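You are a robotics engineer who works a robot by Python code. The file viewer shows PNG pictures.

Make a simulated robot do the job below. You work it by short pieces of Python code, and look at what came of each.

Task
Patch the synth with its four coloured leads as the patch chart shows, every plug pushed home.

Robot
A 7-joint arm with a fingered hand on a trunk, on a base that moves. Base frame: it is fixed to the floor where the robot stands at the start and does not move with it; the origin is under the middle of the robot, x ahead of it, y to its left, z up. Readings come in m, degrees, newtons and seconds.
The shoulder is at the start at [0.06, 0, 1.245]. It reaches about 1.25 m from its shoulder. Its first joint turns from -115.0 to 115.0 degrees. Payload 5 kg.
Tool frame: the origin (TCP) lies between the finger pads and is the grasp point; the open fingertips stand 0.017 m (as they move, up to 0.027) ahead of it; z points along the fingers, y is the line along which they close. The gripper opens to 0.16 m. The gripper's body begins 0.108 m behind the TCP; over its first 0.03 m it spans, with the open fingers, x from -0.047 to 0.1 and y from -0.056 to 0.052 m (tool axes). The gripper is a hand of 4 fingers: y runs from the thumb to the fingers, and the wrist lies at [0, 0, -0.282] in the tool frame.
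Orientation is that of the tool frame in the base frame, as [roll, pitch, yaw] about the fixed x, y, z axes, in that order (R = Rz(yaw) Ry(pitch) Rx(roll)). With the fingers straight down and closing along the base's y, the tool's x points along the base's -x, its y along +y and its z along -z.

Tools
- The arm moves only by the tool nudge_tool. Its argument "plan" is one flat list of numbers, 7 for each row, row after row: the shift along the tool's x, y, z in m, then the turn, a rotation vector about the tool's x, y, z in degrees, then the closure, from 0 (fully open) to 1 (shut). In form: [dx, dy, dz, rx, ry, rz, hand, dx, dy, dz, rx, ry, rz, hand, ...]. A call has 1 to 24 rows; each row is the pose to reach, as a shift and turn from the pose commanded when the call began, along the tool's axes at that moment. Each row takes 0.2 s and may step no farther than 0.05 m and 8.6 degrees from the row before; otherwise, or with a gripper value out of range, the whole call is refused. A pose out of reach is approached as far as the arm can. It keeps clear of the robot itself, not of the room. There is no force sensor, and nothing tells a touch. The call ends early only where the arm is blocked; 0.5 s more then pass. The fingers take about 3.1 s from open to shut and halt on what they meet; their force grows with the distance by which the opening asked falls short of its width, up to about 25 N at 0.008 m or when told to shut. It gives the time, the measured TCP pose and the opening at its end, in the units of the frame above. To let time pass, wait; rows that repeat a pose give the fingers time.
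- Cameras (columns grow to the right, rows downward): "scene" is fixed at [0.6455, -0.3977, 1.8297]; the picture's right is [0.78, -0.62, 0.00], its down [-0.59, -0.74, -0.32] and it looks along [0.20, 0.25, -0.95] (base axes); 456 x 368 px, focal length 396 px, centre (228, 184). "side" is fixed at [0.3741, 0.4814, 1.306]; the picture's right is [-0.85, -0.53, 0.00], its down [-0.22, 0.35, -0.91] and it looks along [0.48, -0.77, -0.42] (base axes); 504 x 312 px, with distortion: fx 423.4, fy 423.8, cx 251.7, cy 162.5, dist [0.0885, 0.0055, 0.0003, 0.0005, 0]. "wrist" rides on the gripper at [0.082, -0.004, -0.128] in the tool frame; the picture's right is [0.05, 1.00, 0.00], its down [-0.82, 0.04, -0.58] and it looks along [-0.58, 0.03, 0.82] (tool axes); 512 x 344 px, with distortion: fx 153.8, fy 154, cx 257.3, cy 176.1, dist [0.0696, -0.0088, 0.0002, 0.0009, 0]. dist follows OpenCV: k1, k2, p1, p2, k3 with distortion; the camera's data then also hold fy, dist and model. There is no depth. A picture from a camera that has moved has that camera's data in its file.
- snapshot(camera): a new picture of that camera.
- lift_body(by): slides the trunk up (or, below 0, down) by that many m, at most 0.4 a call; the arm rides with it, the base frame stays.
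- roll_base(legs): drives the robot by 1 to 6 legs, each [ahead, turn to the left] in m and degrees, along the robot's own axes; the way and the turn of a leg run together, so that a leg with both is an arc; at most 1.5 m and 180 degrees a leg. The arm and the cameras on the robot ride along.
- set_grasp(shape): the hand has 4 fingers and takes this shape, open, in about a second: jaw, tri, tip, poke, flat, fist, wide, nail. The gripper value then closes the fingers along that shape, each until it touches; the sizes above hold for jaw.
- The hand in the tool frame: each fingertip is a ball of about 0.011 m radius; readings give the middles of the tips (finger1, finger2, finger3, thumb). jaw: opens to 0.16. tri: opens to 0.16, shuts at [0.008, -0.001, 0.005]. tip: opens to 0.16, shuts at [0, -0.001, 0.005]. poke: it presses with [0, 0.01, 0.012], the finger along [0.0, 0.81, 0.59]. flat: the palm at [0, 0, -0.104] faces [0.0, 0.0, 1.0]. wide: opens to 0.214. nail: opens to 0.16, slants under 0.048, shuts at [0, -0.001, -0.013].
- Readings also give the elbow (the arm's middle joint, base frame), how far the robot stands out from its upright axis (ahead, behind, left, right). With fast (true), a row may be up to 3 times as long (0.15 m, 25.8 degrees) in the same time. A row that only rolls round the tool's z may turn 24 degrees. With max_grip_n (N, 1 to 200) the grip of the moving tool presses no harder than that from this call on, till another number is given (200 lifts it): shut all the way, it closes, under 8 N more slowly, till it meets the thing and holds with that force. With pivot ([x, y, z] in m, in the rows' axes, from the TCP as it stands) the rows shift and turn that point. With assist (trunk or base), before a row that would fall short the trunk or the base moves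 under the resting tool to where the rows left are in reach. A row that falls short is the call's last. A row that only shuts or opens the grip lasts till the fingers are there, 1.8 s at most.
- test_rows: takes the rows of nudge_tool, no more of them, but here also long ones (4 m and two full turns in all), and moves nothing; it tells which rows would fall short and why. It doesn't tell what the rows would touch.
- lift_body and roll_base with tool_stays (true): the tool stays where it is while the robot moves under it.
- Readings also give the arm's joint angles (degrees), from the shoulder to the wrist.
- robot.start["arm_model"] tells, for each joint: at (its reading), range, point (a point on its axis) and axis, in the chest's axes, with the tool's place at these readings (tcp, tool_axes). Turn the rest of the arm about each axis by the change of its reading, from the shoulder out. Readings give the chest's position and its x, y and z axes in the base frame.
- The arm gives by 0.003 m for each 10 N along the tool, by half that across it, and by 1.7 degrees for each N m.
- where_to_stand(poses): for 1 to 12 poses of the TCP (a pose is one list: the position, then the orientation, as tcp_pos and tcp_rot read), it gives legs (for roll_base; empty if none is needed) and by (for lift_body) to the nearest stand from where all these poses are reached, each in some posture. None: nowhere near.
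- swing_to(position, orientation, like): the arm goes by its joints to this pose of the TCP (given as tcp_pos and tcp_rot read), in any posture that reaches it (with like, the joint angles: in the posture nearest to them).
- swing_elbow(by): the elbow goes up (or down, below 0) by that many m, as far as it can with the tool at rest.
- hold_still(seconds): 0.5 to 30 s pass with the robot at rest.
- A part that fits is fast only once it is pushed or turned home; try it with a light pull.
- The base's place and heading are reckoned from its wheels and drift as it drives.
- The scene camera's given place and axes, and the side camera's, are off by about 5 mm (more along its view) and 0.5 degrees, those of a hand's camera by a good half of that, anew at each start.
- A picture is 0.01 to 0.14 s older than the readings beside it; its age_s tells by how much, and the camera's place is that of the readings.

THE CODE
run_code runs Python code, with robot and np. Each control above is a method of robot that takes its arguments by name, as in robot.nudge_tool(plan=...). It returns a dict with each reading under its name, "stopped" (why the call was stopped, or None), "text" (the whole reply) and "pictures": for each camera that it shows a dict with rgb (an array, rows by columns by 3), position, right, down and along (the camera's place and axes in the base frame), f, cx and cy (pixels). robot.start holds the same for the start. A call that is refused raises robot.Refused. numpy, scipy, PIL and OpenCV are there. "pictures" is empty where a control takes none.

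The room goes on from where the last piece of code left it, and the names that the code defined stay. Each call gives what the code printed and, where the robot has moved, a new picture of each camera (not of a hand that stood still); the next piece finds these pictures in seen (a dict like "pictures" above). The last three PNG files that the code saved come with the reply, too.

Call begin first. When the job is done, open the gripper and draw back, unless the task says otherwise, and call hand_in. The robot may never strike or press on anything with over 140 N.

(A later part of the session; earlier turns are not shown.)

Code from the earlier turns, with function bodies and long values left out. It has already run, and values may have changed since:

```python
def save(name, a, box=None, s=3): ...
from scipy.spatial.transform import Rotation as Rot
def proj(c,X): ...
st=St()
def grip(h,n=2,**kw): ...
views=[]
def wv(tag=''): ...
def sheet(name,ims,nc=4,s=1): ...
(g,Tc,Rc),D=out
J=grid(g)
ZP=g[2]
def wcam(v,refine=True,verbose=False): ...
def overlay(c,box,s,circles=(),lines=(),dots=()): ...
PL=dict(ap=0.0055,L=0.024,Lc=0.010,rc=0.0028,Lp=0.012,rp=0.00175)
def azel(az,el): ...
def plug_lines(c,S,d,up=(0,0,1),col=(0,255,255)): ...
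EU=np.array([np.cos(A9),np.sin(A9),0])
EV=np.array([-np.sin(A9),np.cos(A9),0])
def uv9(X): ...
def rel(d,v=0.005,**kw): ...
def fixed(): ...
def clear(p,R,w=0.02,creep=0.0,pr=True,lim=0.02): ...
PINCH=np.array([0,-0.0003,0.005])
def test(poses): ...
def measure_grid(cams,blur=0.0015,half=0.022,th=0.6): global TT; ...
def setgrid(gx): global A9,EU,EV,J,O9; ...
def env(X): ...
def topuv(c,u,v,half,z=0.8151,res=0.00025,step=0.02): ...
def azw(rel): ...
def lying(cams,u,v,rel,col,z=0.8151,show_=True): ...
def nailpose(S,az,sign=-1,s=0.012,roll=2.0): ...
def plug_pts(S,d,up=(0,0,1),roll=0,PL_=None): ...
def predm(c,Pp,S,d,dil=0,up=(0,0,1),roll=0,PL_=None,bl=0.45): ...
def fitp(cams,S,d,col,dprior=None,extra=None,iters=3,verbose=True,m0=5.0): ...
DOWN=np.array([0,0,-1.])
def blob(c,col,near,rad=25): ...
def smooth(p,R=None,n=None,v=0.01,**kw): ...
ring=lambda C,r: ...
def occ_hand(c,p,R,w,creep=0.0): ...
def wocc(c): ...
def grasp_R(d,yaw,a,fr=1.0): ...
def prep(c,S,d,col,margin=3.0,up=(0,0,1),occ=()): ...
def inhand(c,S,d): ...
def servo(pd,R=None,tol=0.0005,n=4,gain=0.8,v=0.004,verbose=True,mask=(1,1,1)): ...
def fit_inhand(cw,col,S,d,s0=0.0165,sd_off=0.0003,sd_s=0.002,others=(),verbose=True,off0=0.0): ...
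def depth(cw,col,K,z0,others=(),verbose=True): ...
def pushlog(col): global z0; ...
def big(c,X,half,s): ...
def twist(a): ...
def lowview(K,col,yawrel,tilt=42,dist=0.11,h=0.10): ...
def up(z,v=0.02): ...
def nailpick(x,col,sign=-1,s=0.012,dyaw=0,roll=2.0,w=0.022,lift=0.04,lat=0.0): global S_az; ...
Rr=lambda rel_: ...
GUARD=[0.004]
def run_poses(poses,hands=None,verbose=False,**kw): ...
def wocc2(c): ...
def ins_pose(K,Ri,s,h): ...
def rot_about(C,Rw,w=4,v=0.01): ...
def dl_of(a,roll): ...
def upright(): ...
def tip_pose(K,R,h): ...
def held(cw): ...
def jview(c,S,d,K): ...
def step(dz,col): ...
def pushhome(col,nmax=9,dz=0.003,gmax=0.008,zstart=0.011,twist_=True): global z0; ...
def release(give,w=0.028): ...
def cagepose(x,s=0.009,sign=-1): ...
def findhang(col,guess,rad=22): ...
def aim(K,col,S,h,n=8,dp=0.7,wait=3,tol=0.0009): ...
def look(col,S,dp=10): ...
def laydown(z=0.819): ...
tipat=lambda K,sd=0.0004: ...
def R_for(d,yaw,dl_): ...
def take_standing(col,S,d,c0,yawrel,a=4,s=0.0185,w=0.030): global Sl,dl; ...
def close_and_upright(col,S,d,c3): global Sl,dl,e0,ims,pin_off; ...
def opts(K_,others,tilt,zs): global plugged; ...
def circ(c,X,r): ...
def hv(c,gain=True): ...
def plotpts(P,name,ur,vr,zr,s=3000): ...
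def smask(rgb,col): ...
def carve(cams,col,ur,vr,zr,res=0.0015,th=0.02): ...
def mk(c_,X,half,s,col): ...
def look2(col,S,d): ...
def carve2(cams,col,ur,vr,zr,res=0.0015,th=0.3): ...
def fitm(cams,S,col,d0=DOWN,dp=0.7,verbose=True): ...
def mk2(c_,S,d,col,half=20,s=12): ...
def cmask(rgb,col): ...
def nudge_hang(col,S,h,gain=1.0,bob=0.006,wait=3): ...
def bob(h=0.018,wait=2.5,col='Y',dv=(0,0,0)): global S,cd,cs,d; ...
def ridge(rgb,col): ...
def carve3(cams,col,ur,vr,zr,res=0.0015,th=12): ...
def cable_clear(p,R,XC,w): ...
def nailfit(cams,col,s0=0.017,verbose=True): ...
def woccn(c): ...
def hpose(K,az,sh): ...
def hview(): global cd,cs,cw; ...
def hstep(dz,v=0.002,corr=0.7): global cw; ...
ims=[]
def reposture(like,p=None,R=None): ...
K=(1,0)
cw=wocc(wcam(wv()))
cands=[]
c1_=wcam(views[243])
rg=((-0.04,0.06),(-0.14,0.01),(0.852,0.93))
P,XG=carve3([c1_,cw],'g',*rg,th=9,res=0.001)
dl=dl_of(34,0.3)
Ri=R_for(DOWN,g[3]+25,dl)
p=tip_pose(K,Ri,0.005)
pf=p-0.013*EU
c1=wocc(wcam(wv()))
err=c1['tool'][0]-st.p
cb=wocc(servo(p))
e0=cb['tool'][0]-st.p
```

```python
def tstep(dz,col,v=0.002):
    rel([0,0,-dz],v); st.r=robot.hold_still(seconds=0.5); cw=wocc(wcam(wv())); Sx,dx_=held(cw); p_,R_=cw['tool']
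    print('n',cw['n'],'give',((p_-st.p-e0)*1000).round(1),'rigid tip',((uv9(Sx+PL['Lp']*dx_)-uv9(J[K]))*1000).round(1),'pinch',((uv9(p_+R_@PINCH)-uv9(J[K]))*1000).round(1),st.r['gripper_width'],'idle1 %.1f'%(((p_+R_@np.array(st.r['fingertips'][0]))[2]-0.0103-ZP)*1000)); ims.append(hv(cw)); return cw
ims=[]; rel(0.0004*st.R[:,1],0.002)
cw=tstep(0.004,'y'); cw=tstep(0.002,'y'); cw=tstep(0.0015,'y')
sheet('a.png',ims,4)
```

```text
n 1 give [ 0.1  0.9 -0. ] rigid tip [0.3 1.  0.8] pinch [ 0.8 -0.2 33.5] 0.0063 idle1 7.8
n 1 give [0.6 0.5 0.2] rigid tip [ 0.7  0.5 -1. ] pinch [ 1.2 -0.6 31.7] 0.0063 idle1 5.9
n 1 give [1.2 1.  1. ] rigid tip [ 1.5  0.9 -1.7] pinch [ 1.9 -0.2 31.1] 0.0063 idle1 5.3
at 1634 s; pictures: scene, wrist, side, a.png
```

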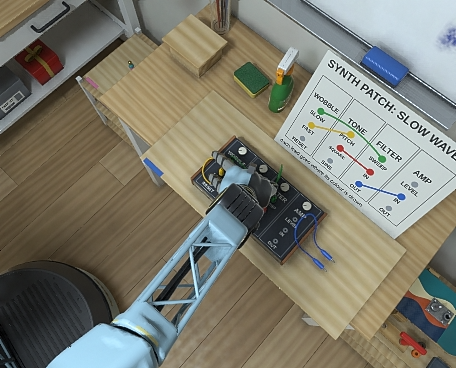

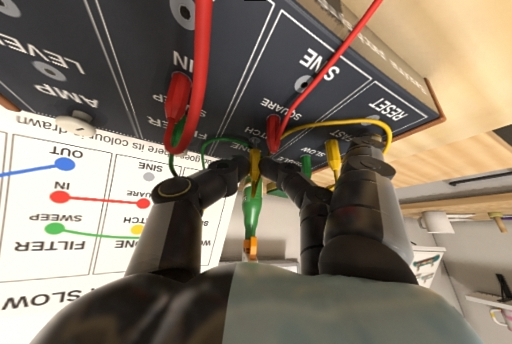

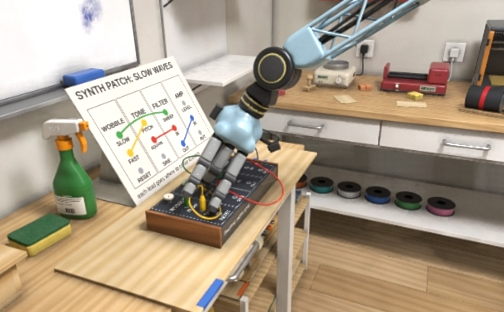

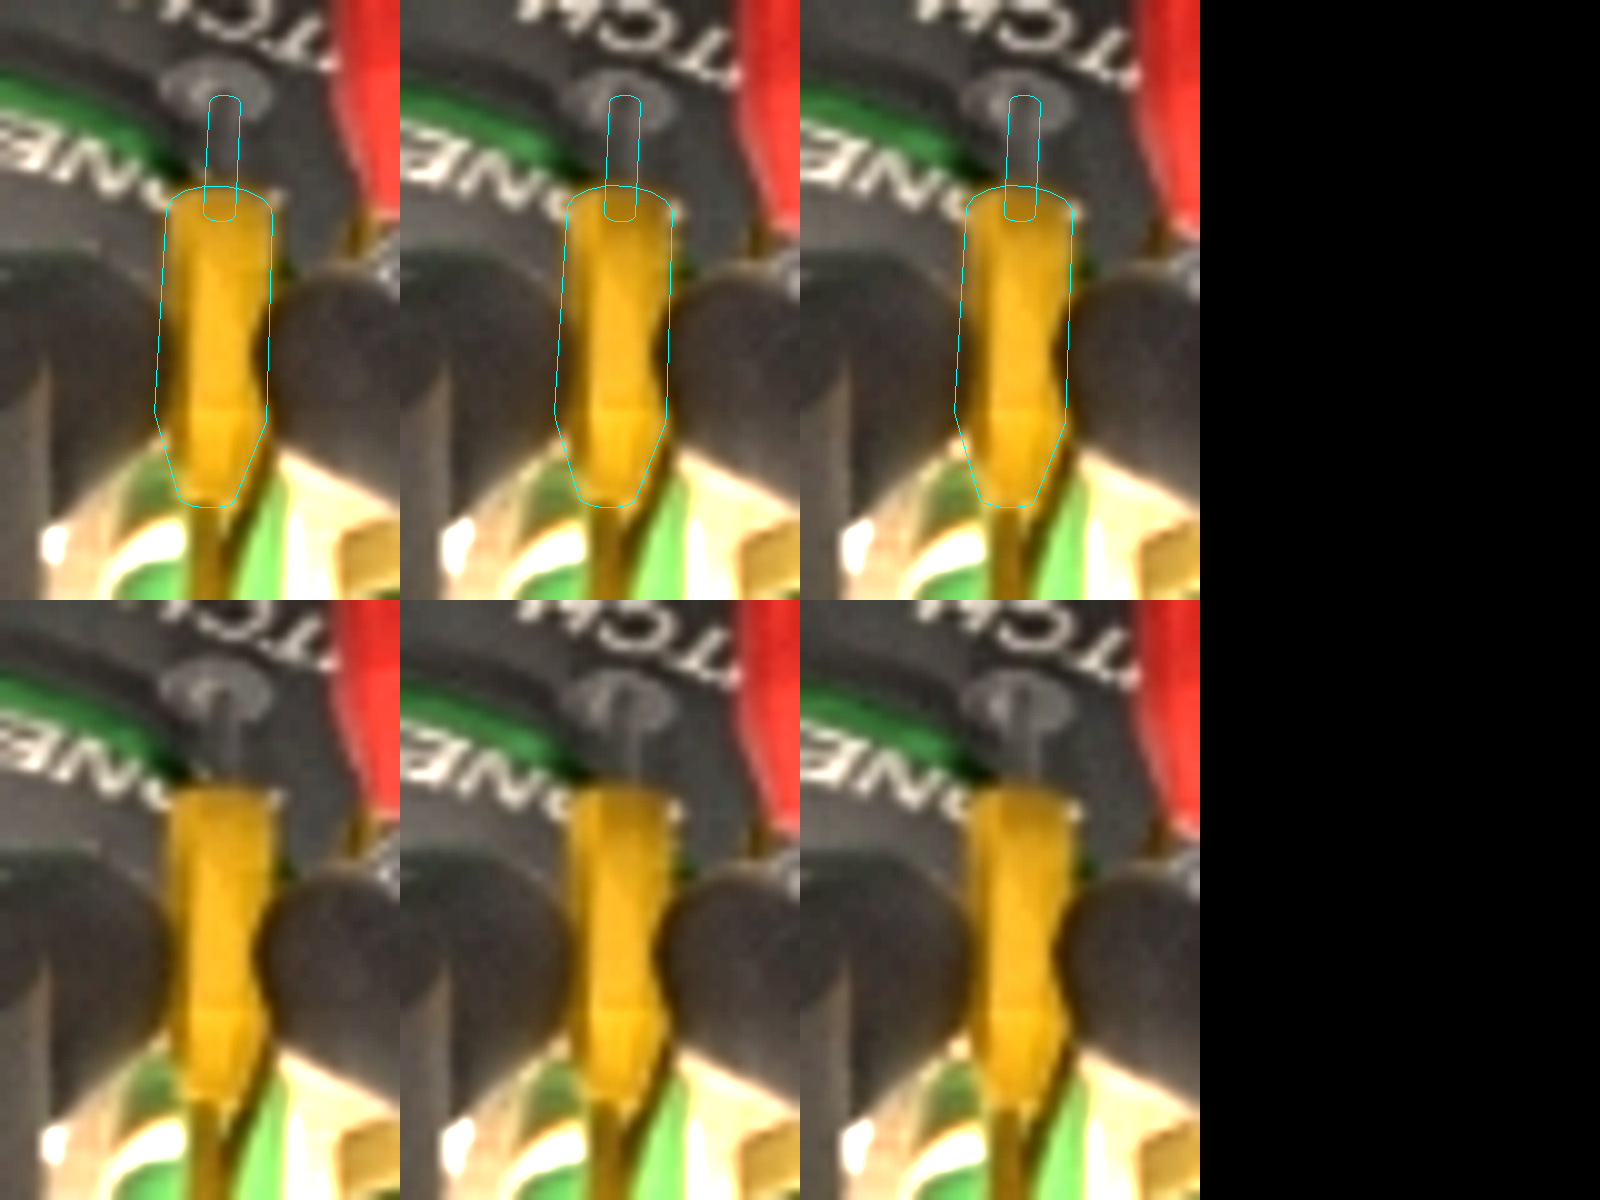

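```python
ims=[]; rel(-0.0007*EU-0.0005*EV,0.002)
C=st.p+st.R@(PINCH+[0,0.0011,0]); ax=azel(g[3]+25,0)
for k in range(2):
    rot_about(C,Rot.from_rotvec(ax*np.radians(2.6)).as_matrix(),w=0.9)
    dl=st.R.T@DOWN; Sl=PINCH+np.array([0,0.0011,0])+0.0187*dl; print('a,roll',np.degrees([np.arctan2(dl[0],dl[2]),np.arcsin(dl[1])]))
    cw=tstep(0.0002,'y')
sheet('a.png',ims,4)
```

```text
a,roll [33.9958 -2.3   ]
n 2 give [0.4 0.8 1.3] rigid tip [ 0.   0.2 -1.6] pinch [ 0.4 -0.8 31.1] 0.0064 idle1 9.6
a,roll [33.9917 -4.9   ]
n 2 give [0.2 0.8 1.1] rigid tip [-0.2  0.1 -2. ] pinch [ 0.1 -0.8 30.6] 0.0064 idle1 13.5
at 1639 s; pictures: scene, wrist, side, a.png
```

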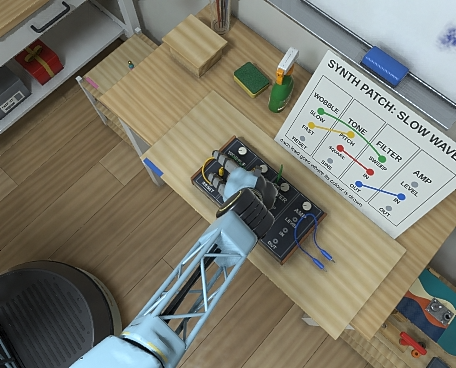

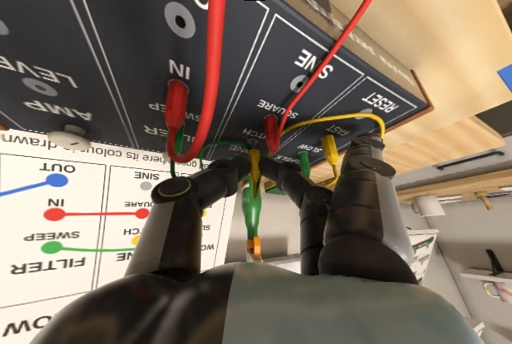

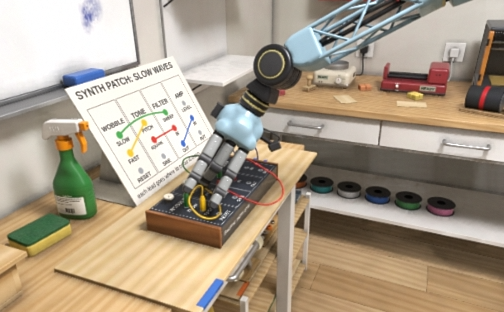

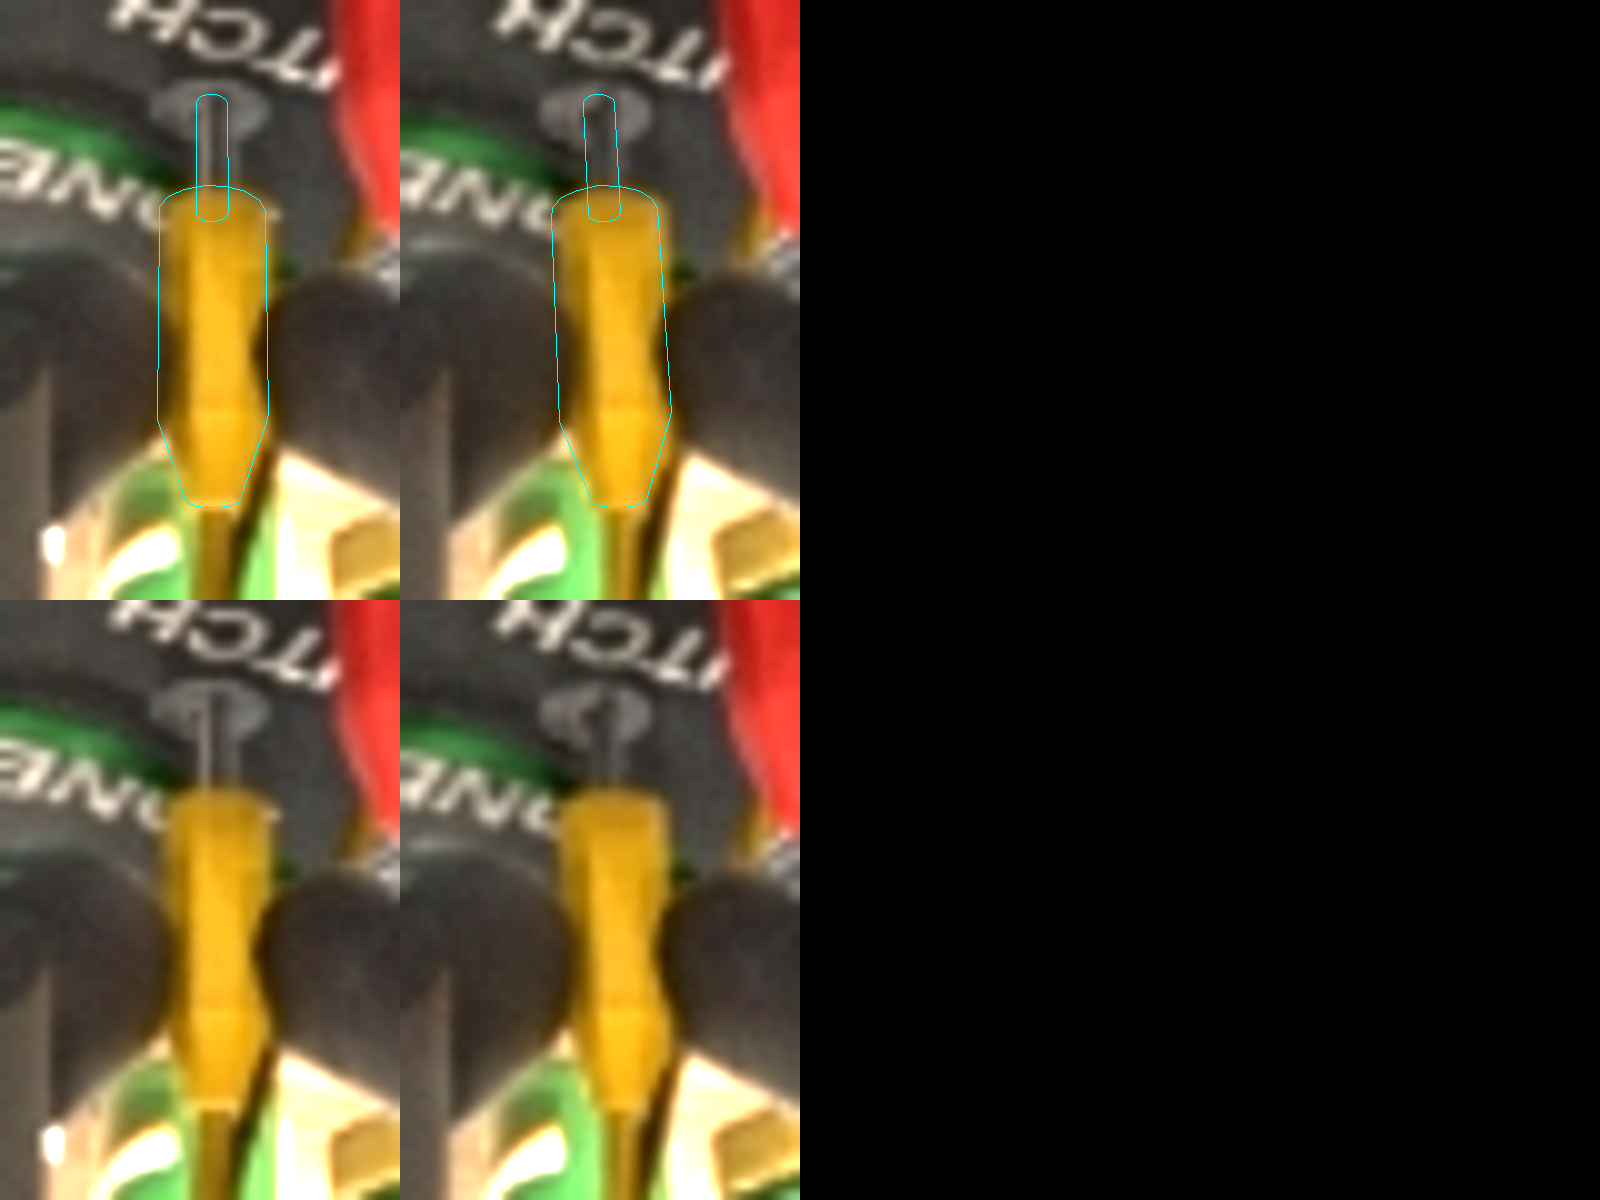

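```python
Sl=PINCH+np.array([0,0.0015,0])+0.0187*dl
rel(0.0004*EU-0.0006*EV,0.002); grip(1.0,2,max_grip_n=22); print(st.r['gripper_width'],st.r['fingertips'])
pin_off=-(st.R@[0.0,0.0015,0])*[1,1,0]; ims=[]
cw,give=pushhome('y',nmax=5,dz=0.0022,gmax=0.006,zstart=0.0123)
p_,R_=cw['tool']; print('idle1 over panel',((p_+R_@np.array(st.r['fingertips'][0]))[2]-0.0103-ZP)*1000); clear(p_,R_,0.009,1,lim=0.01)
sheet('a.png',ims,5); save('b.png',hv(cw),None,1)
```

```text
0.0066 [[0.0302, 0.1071, -0.0013], [-0.0003, 0.0138, 0.0065], [-0.0301, 0.105, -0.0001], [0.0002, -0.0137, 0.0033]]
give 0.7 pinch uvz [ 0.7 -1.1 30.2] shoulder 14.0 w 0.0066 n 2
give 2.9 pinch uvz [ 1.  -1.1 30.2] shoulder 14.3 w 0.0069 n 2
give 4.7 pinch uvz [ 1.  -1.4 29.9] shoulder 14.5 w 0.0074 n 2
give 6.9 pinch uvz [ 0.4 -1.3 29.8] shoulder 14.4 w 0.007 n 2
idle1 over panel 11.618032505076869
{'idle1': (9.0, 'plugs')}
at 1643 s; pictures: scene, wrist, side, a.png, b.png
```

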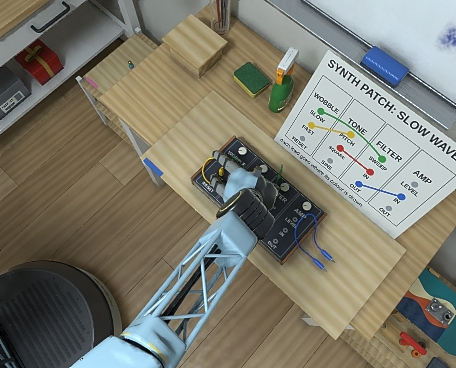

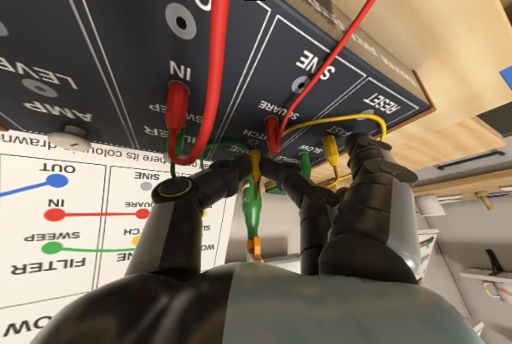

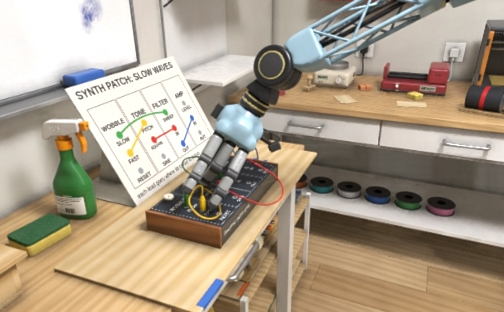

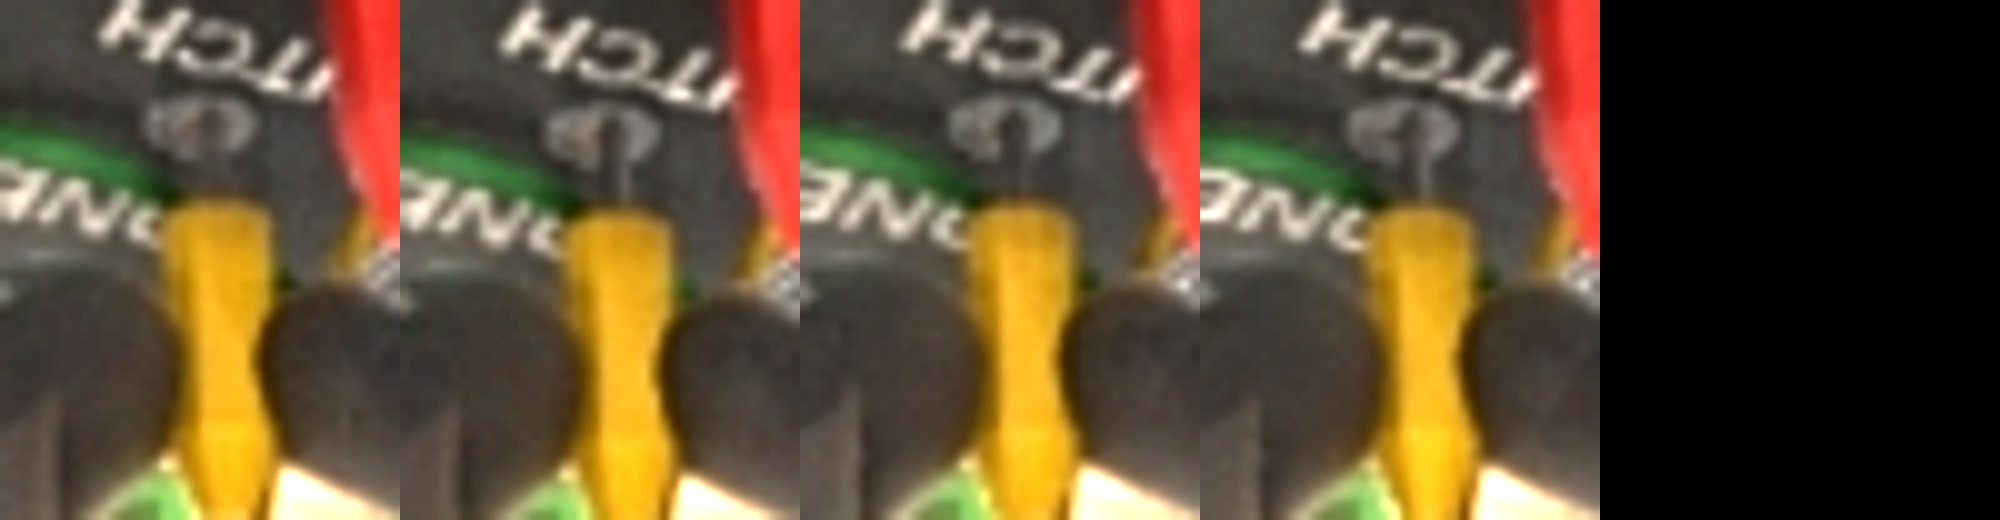

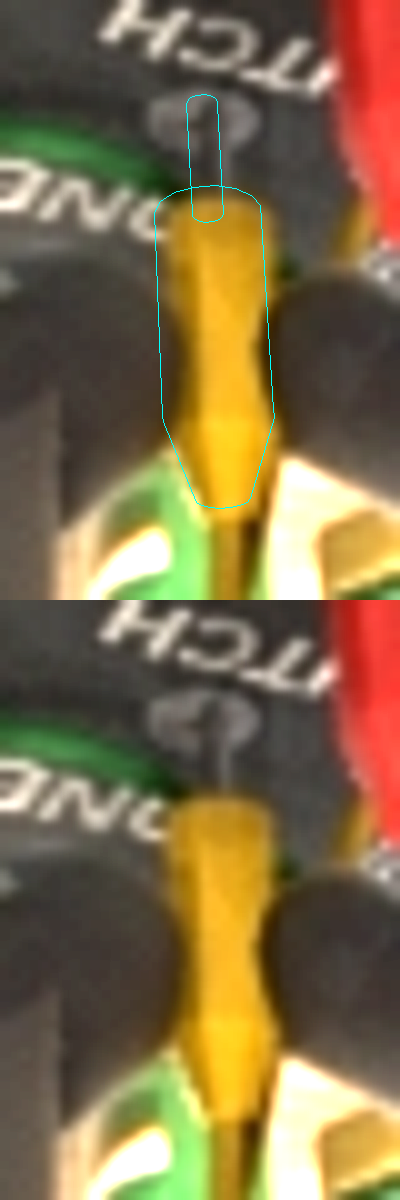

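```python
ims=[]; rel([0,0,0.0075],0.003)
yh=azel(g[3]+115,0); rel(-0.0013*yh,0.002)
Sl=PINCH+np.array([0,0.0027,0])+0.0175*dl
cw=tstep(0.0005,'y'); cw=tstep(0.0015,'y')
sheet('a.png',ims,4)
```

```text
n 2 give [0.2 0.8 0.5] rigid tip [-0.6 -0.5 -0.8] pinch [ 0.5 -3.  30.4] 0.007 idle1 12.4
n 2 give [-0.2  1.1  1.8] rigid tip [-0.9 -0.2 -1. ] pinch [ 0.2 -2.6 30.2] 0.007 idle1 12.2
at 1646 s; pictures: scene, wrist, side, a.png
```

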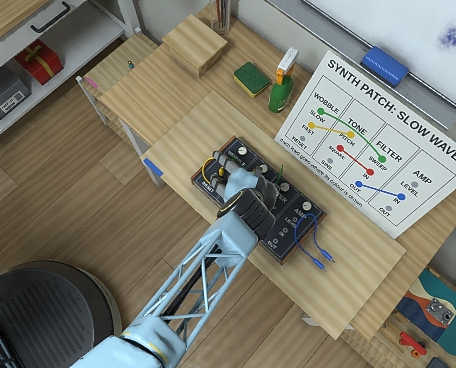

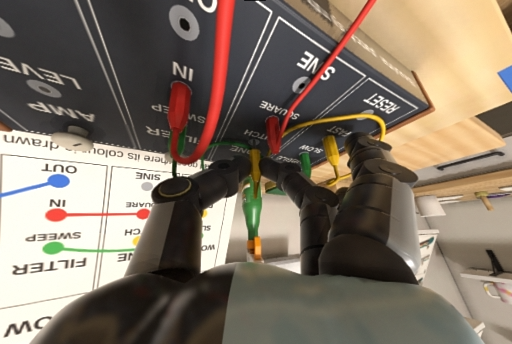

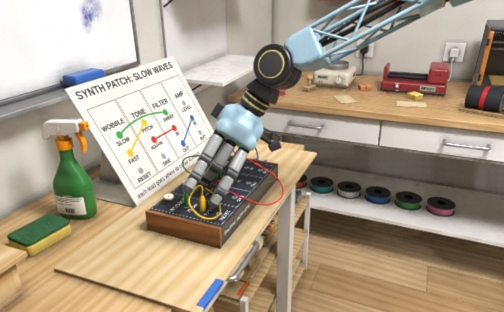

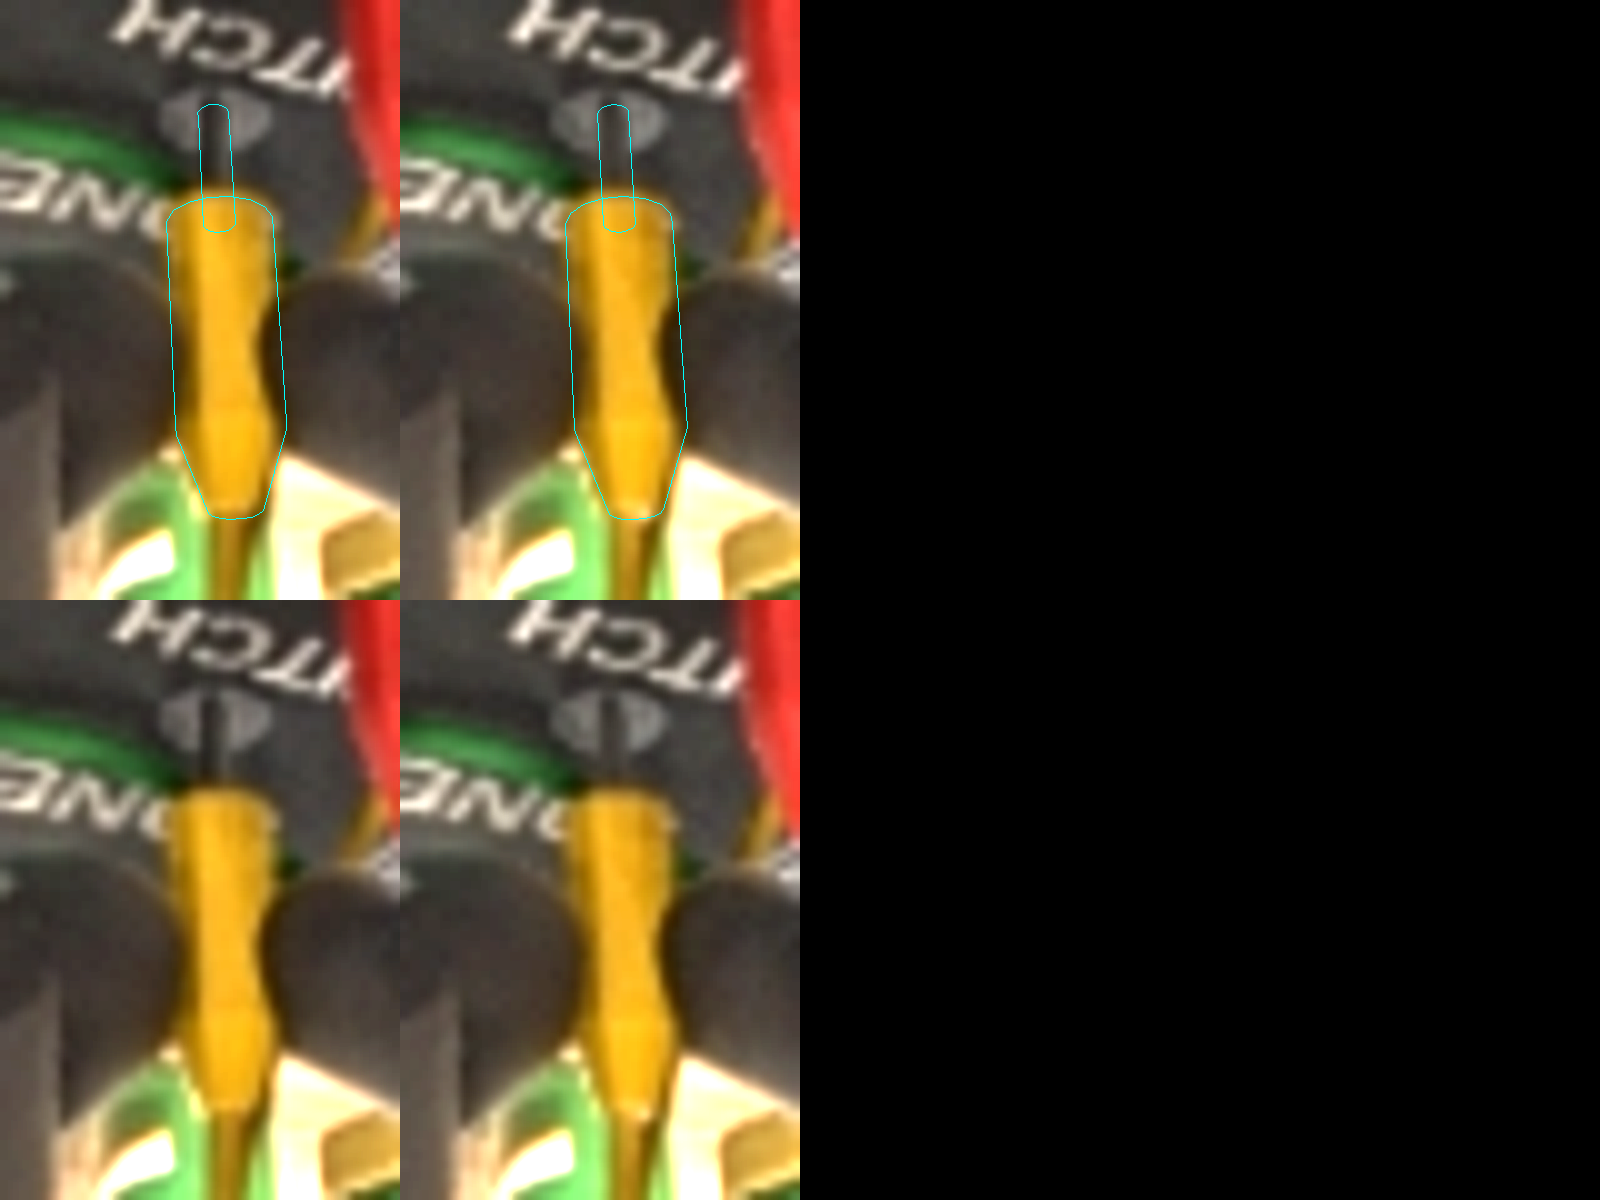

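```python
ims=[]; fw2=azel(g[3]+25,0); rel([0,0,0.004],0.002); rel(0.003*fw2,0.002)
Sl=PINCH+np.array([0,0.0027,0])+0.0162*dl-st.R.T@fw2*0.003
cw=tstep(0.001,'y'); cw=tstep(0.002,'y'); cw=tstep(0.002,'y')
sheet('a.png',ims,4)
```

```text
n 1 give [-0.5  1.1 -0.1] rigid tip [-1.2 -0.1  1.3] pinch [ 2.6 -1.2 31.3] 0.007 idle1 13.3
n 1 give [-1.4  0.7  1.6] rigid tip [-2.1 -0.4  1. ] pinch [ 1.7 -1.5 31. ] 0.007 idle1 12.9
n 1 give [-1.   0.8  3.3] rigid tip [-1.7 -0.4  0.8] pinch [ 2.1 -1.5 30.7] 0.007 idle1 12.5
at 1651 s; pictures: scene, wrist, side, a.png
```

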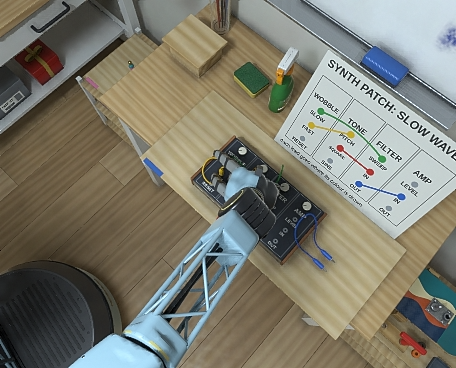

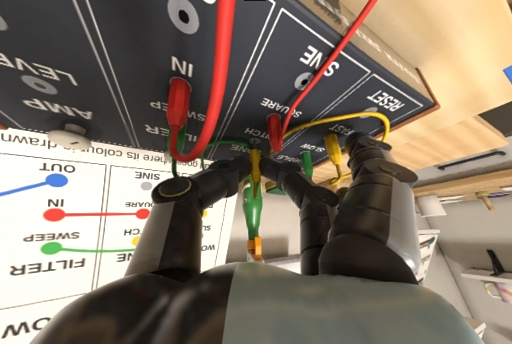

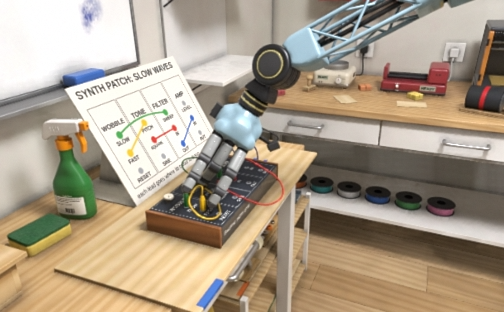

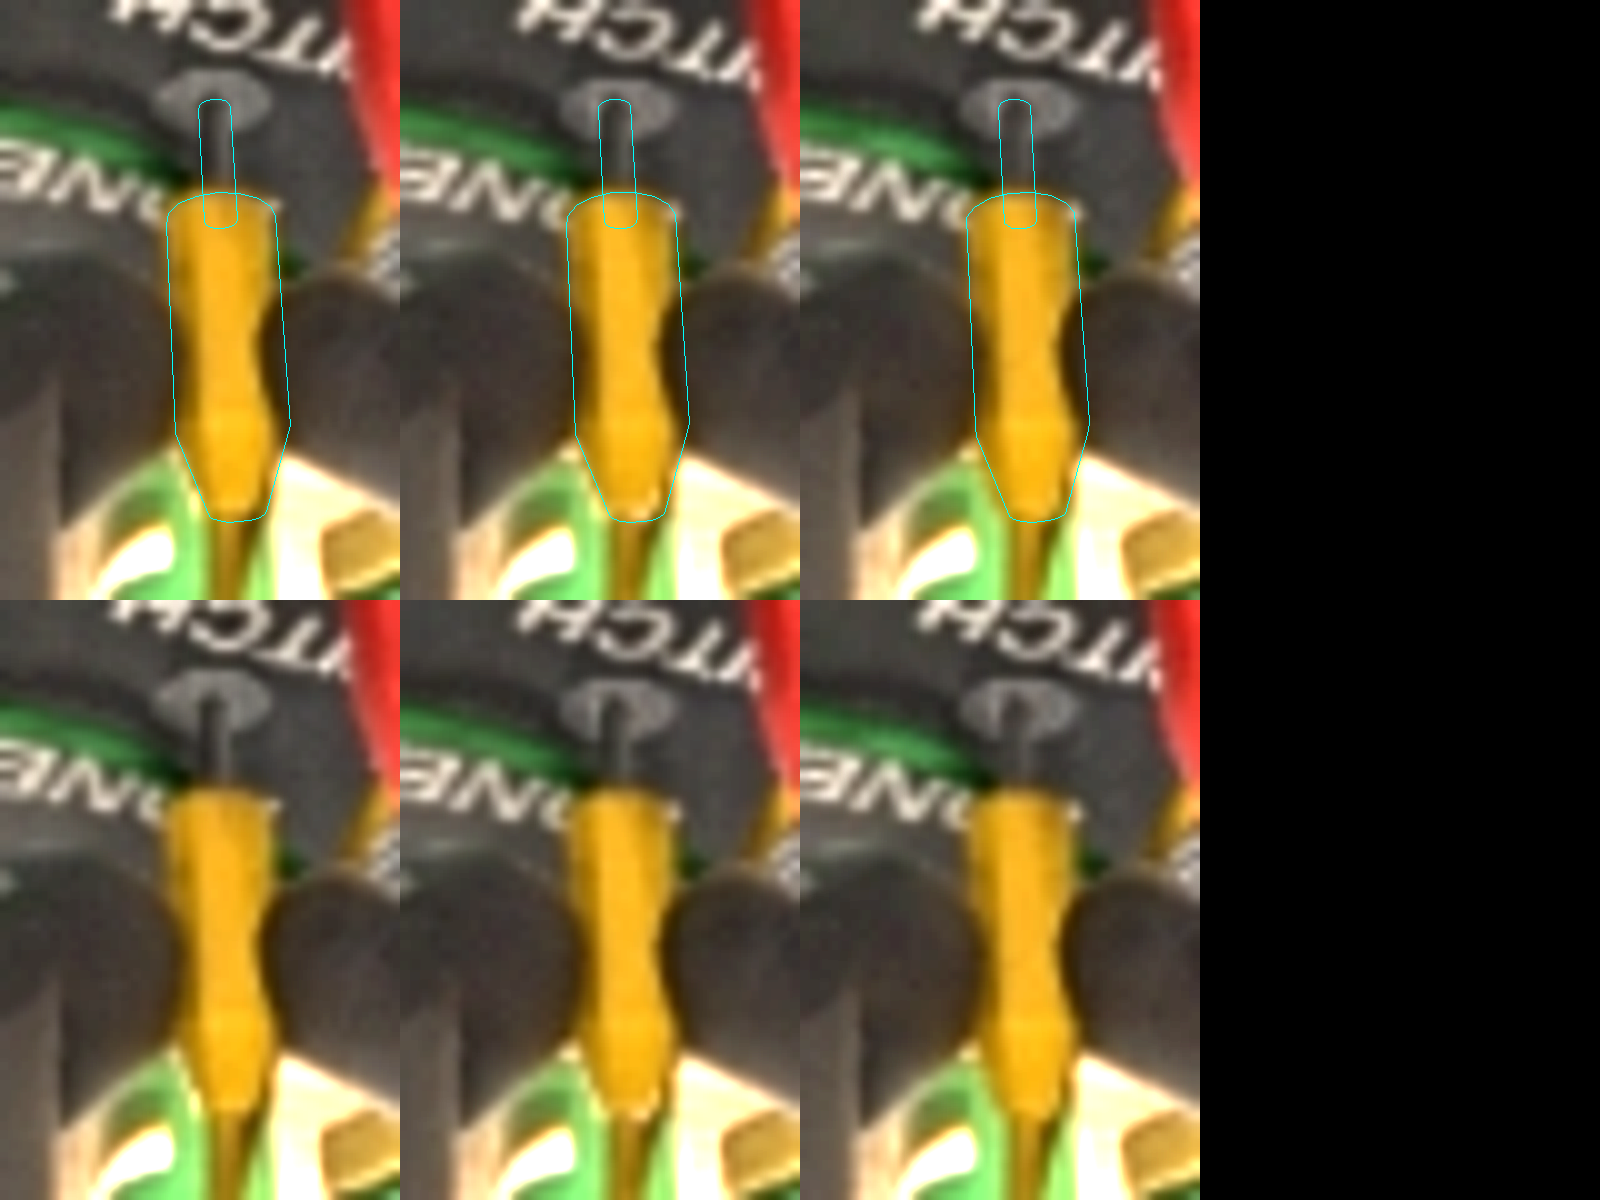

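```python
ims=[]
cw=tstep(0.0015,'y')
cw=tstep(0.0015,'y')
save(np.concatenate(ims,1),'a.png') if False else None
```

```text
n 1 give [0.7 0.3 3.8] rigid tip [-0.1 -1.1 -0.3] pinch [ 3.6 -2.2 29.7] 0.007 idle1 11.6
n 1 give [0.5 0.7 5.2] rigid tip [-0.2 -0.7 -0.4] pinch [ 3.5 -1.8 29.6] 0.0068 idle1 11.3
at 1653 s; pictures: scene, wrist, side
```

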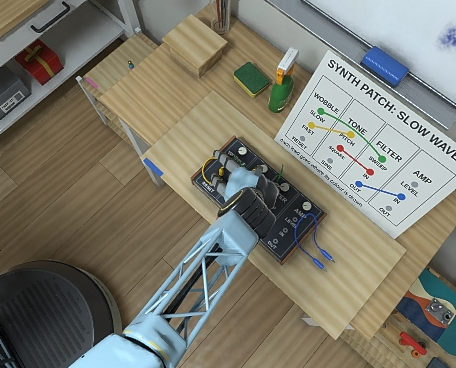

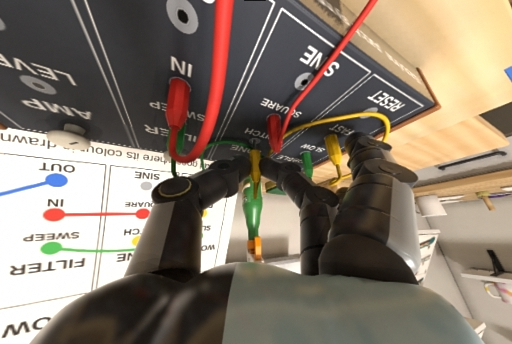

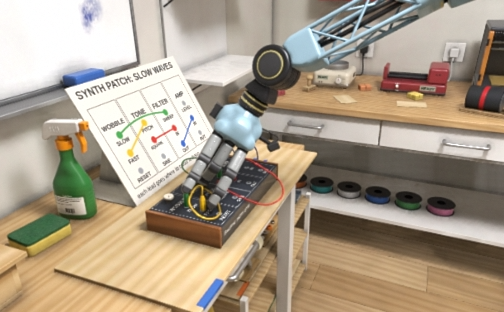

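```python
sheet('a.png',ims,2,1)
u=proj(cw,J[K]); print(u)
box=(int(u[0])-30,int(u[1])-20,int(u[0])+30,int(u[1])+50)
raw=overlay(cw,box,12).astype(float); k=255/np.percentile(raw,97)
save('b.png',np.concatenate([np.clip(raw*k,0,255),overlay(cw,box,12,lines=[ring(J[K],0.006),ring(J[K],0.002)])],1),None,1)
```

```text
[254.4502 140.8158]
at 1653 s; pictures: a.png, b.png
```

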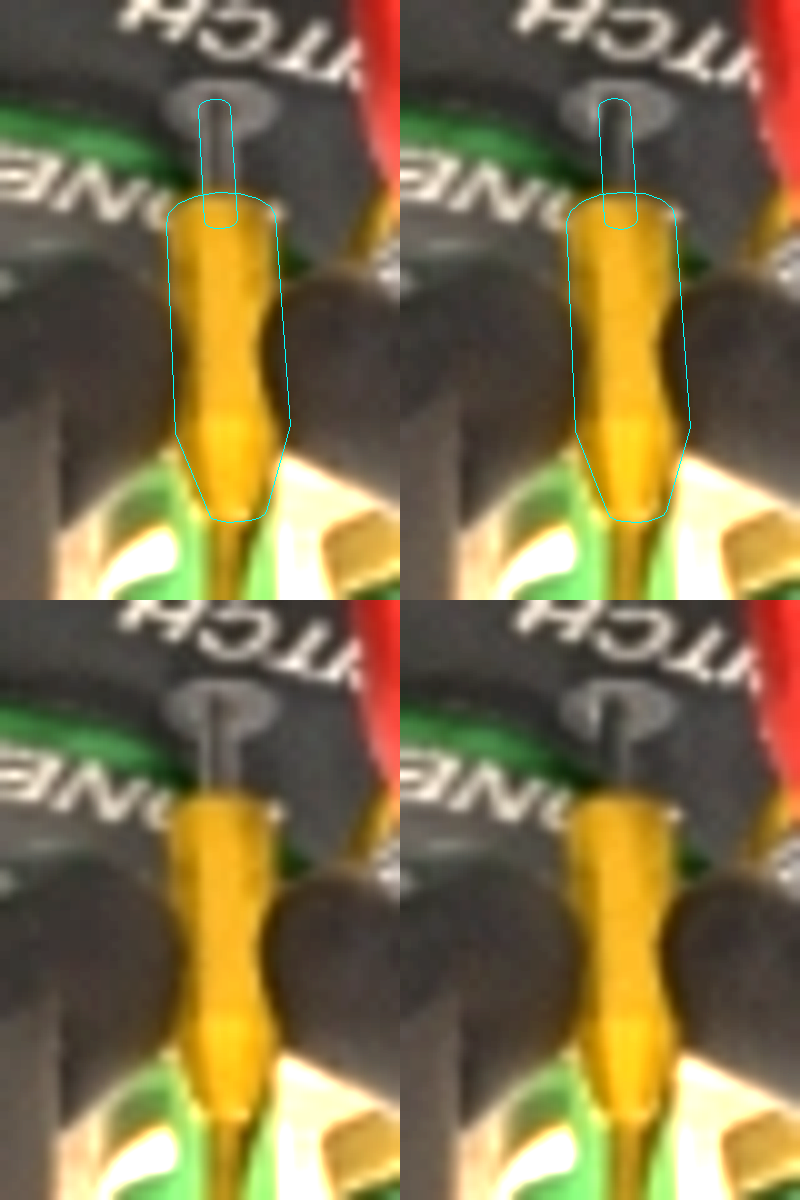

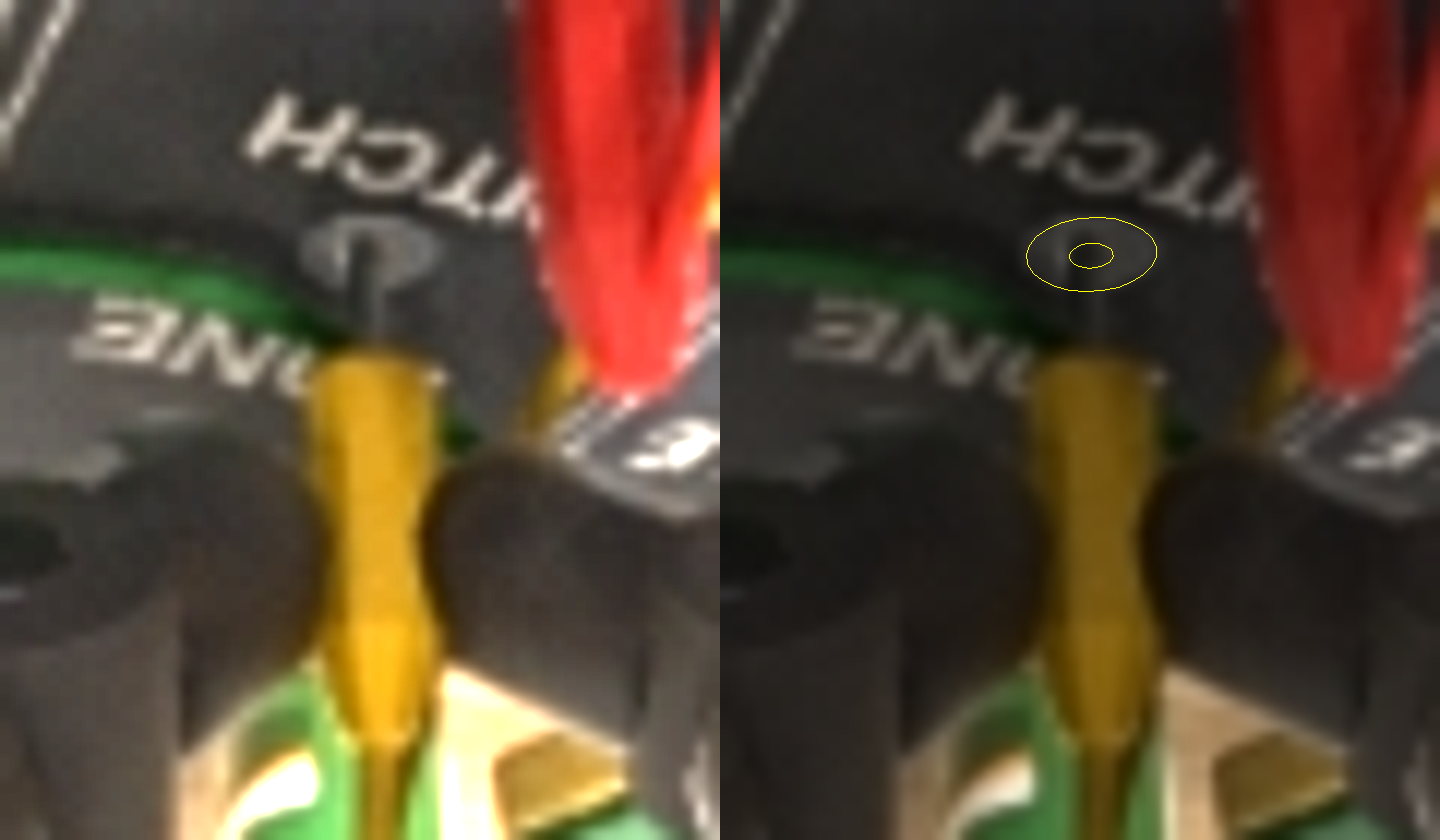

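```python
cs,cd=fixed()[:2] if False else (None,None)
```

```text
at 1653 s; pictures: none, as the robot has not moved
```

```python
cs,cd=fixed()
S_,d_=held(cw)
out=[]
for c in (cd,cs):
    u=proj(c,J[K]+[0,0,0.02]).astype(int); box=(u[0]-25,u[1]-30,u[0]+25,u[1]+25)
    raw=overlay(c,box,10).astype(float)
    out.append(np.concatenate([np.clip(raw*1.5,0,255),overlay(c,box,10,lines=plug_lines(c,S_,d_)+[ring(J[K],0.006)])],0))
save('a.png',np.concatenate(out,1),None,1)
print('d',d_, np.degrees([d_@EU,d_@EV]))
```

```text
d [ 0.0053 -0.0001 -1.    ] [ 0.3008 -0.0489]
at 1653 s; pictures: a.png
```

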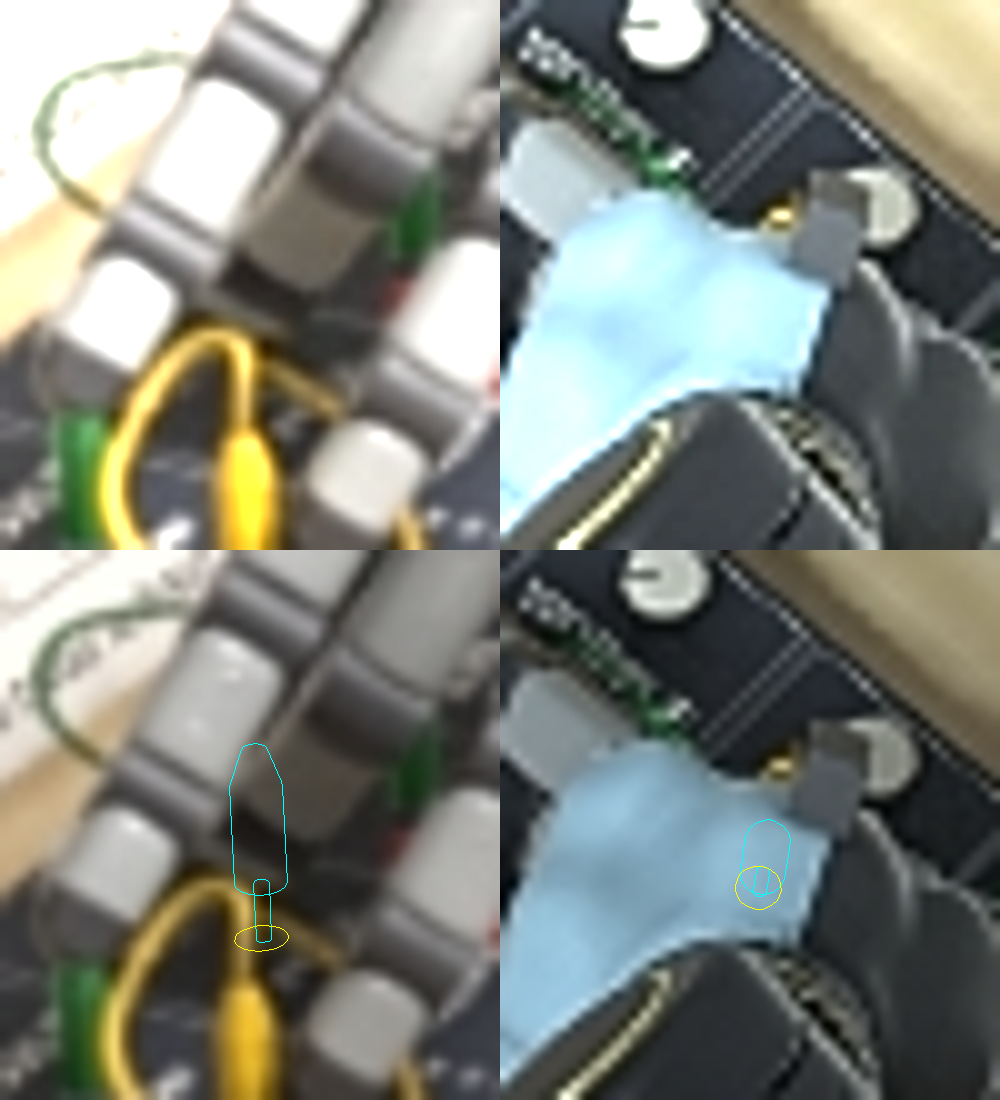

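```python
ims=[]
cw=tstep(-0.003,'y')
cw=tstep(-0.002,'y')
cw=tstep(-0.002,'y')
sheet('a.png',ims,3,1)
```

```text
n 1 give [0.3 0.4 2.5] rigid tip [-0.6 -0.9 -0.1] pinch [ 3.2 -2.1 29.9] 0.0071 idle1 11.9
n 1 give [-0.5  0.8  1.1] rigid tip [-1.3 -0.4  0.5] pinch [ 2.5 -1.6 30.5] 0.0071 idle1 12.5
n 1 give [-0.3  1.6 -0.4] rigid tip [-1.   0.4  1.1] pinch [ 2.8 -0.7 31.1] 0.0071 idle1 13.1
at 1656 s; pictures: scene, wrist, side, a.png
```

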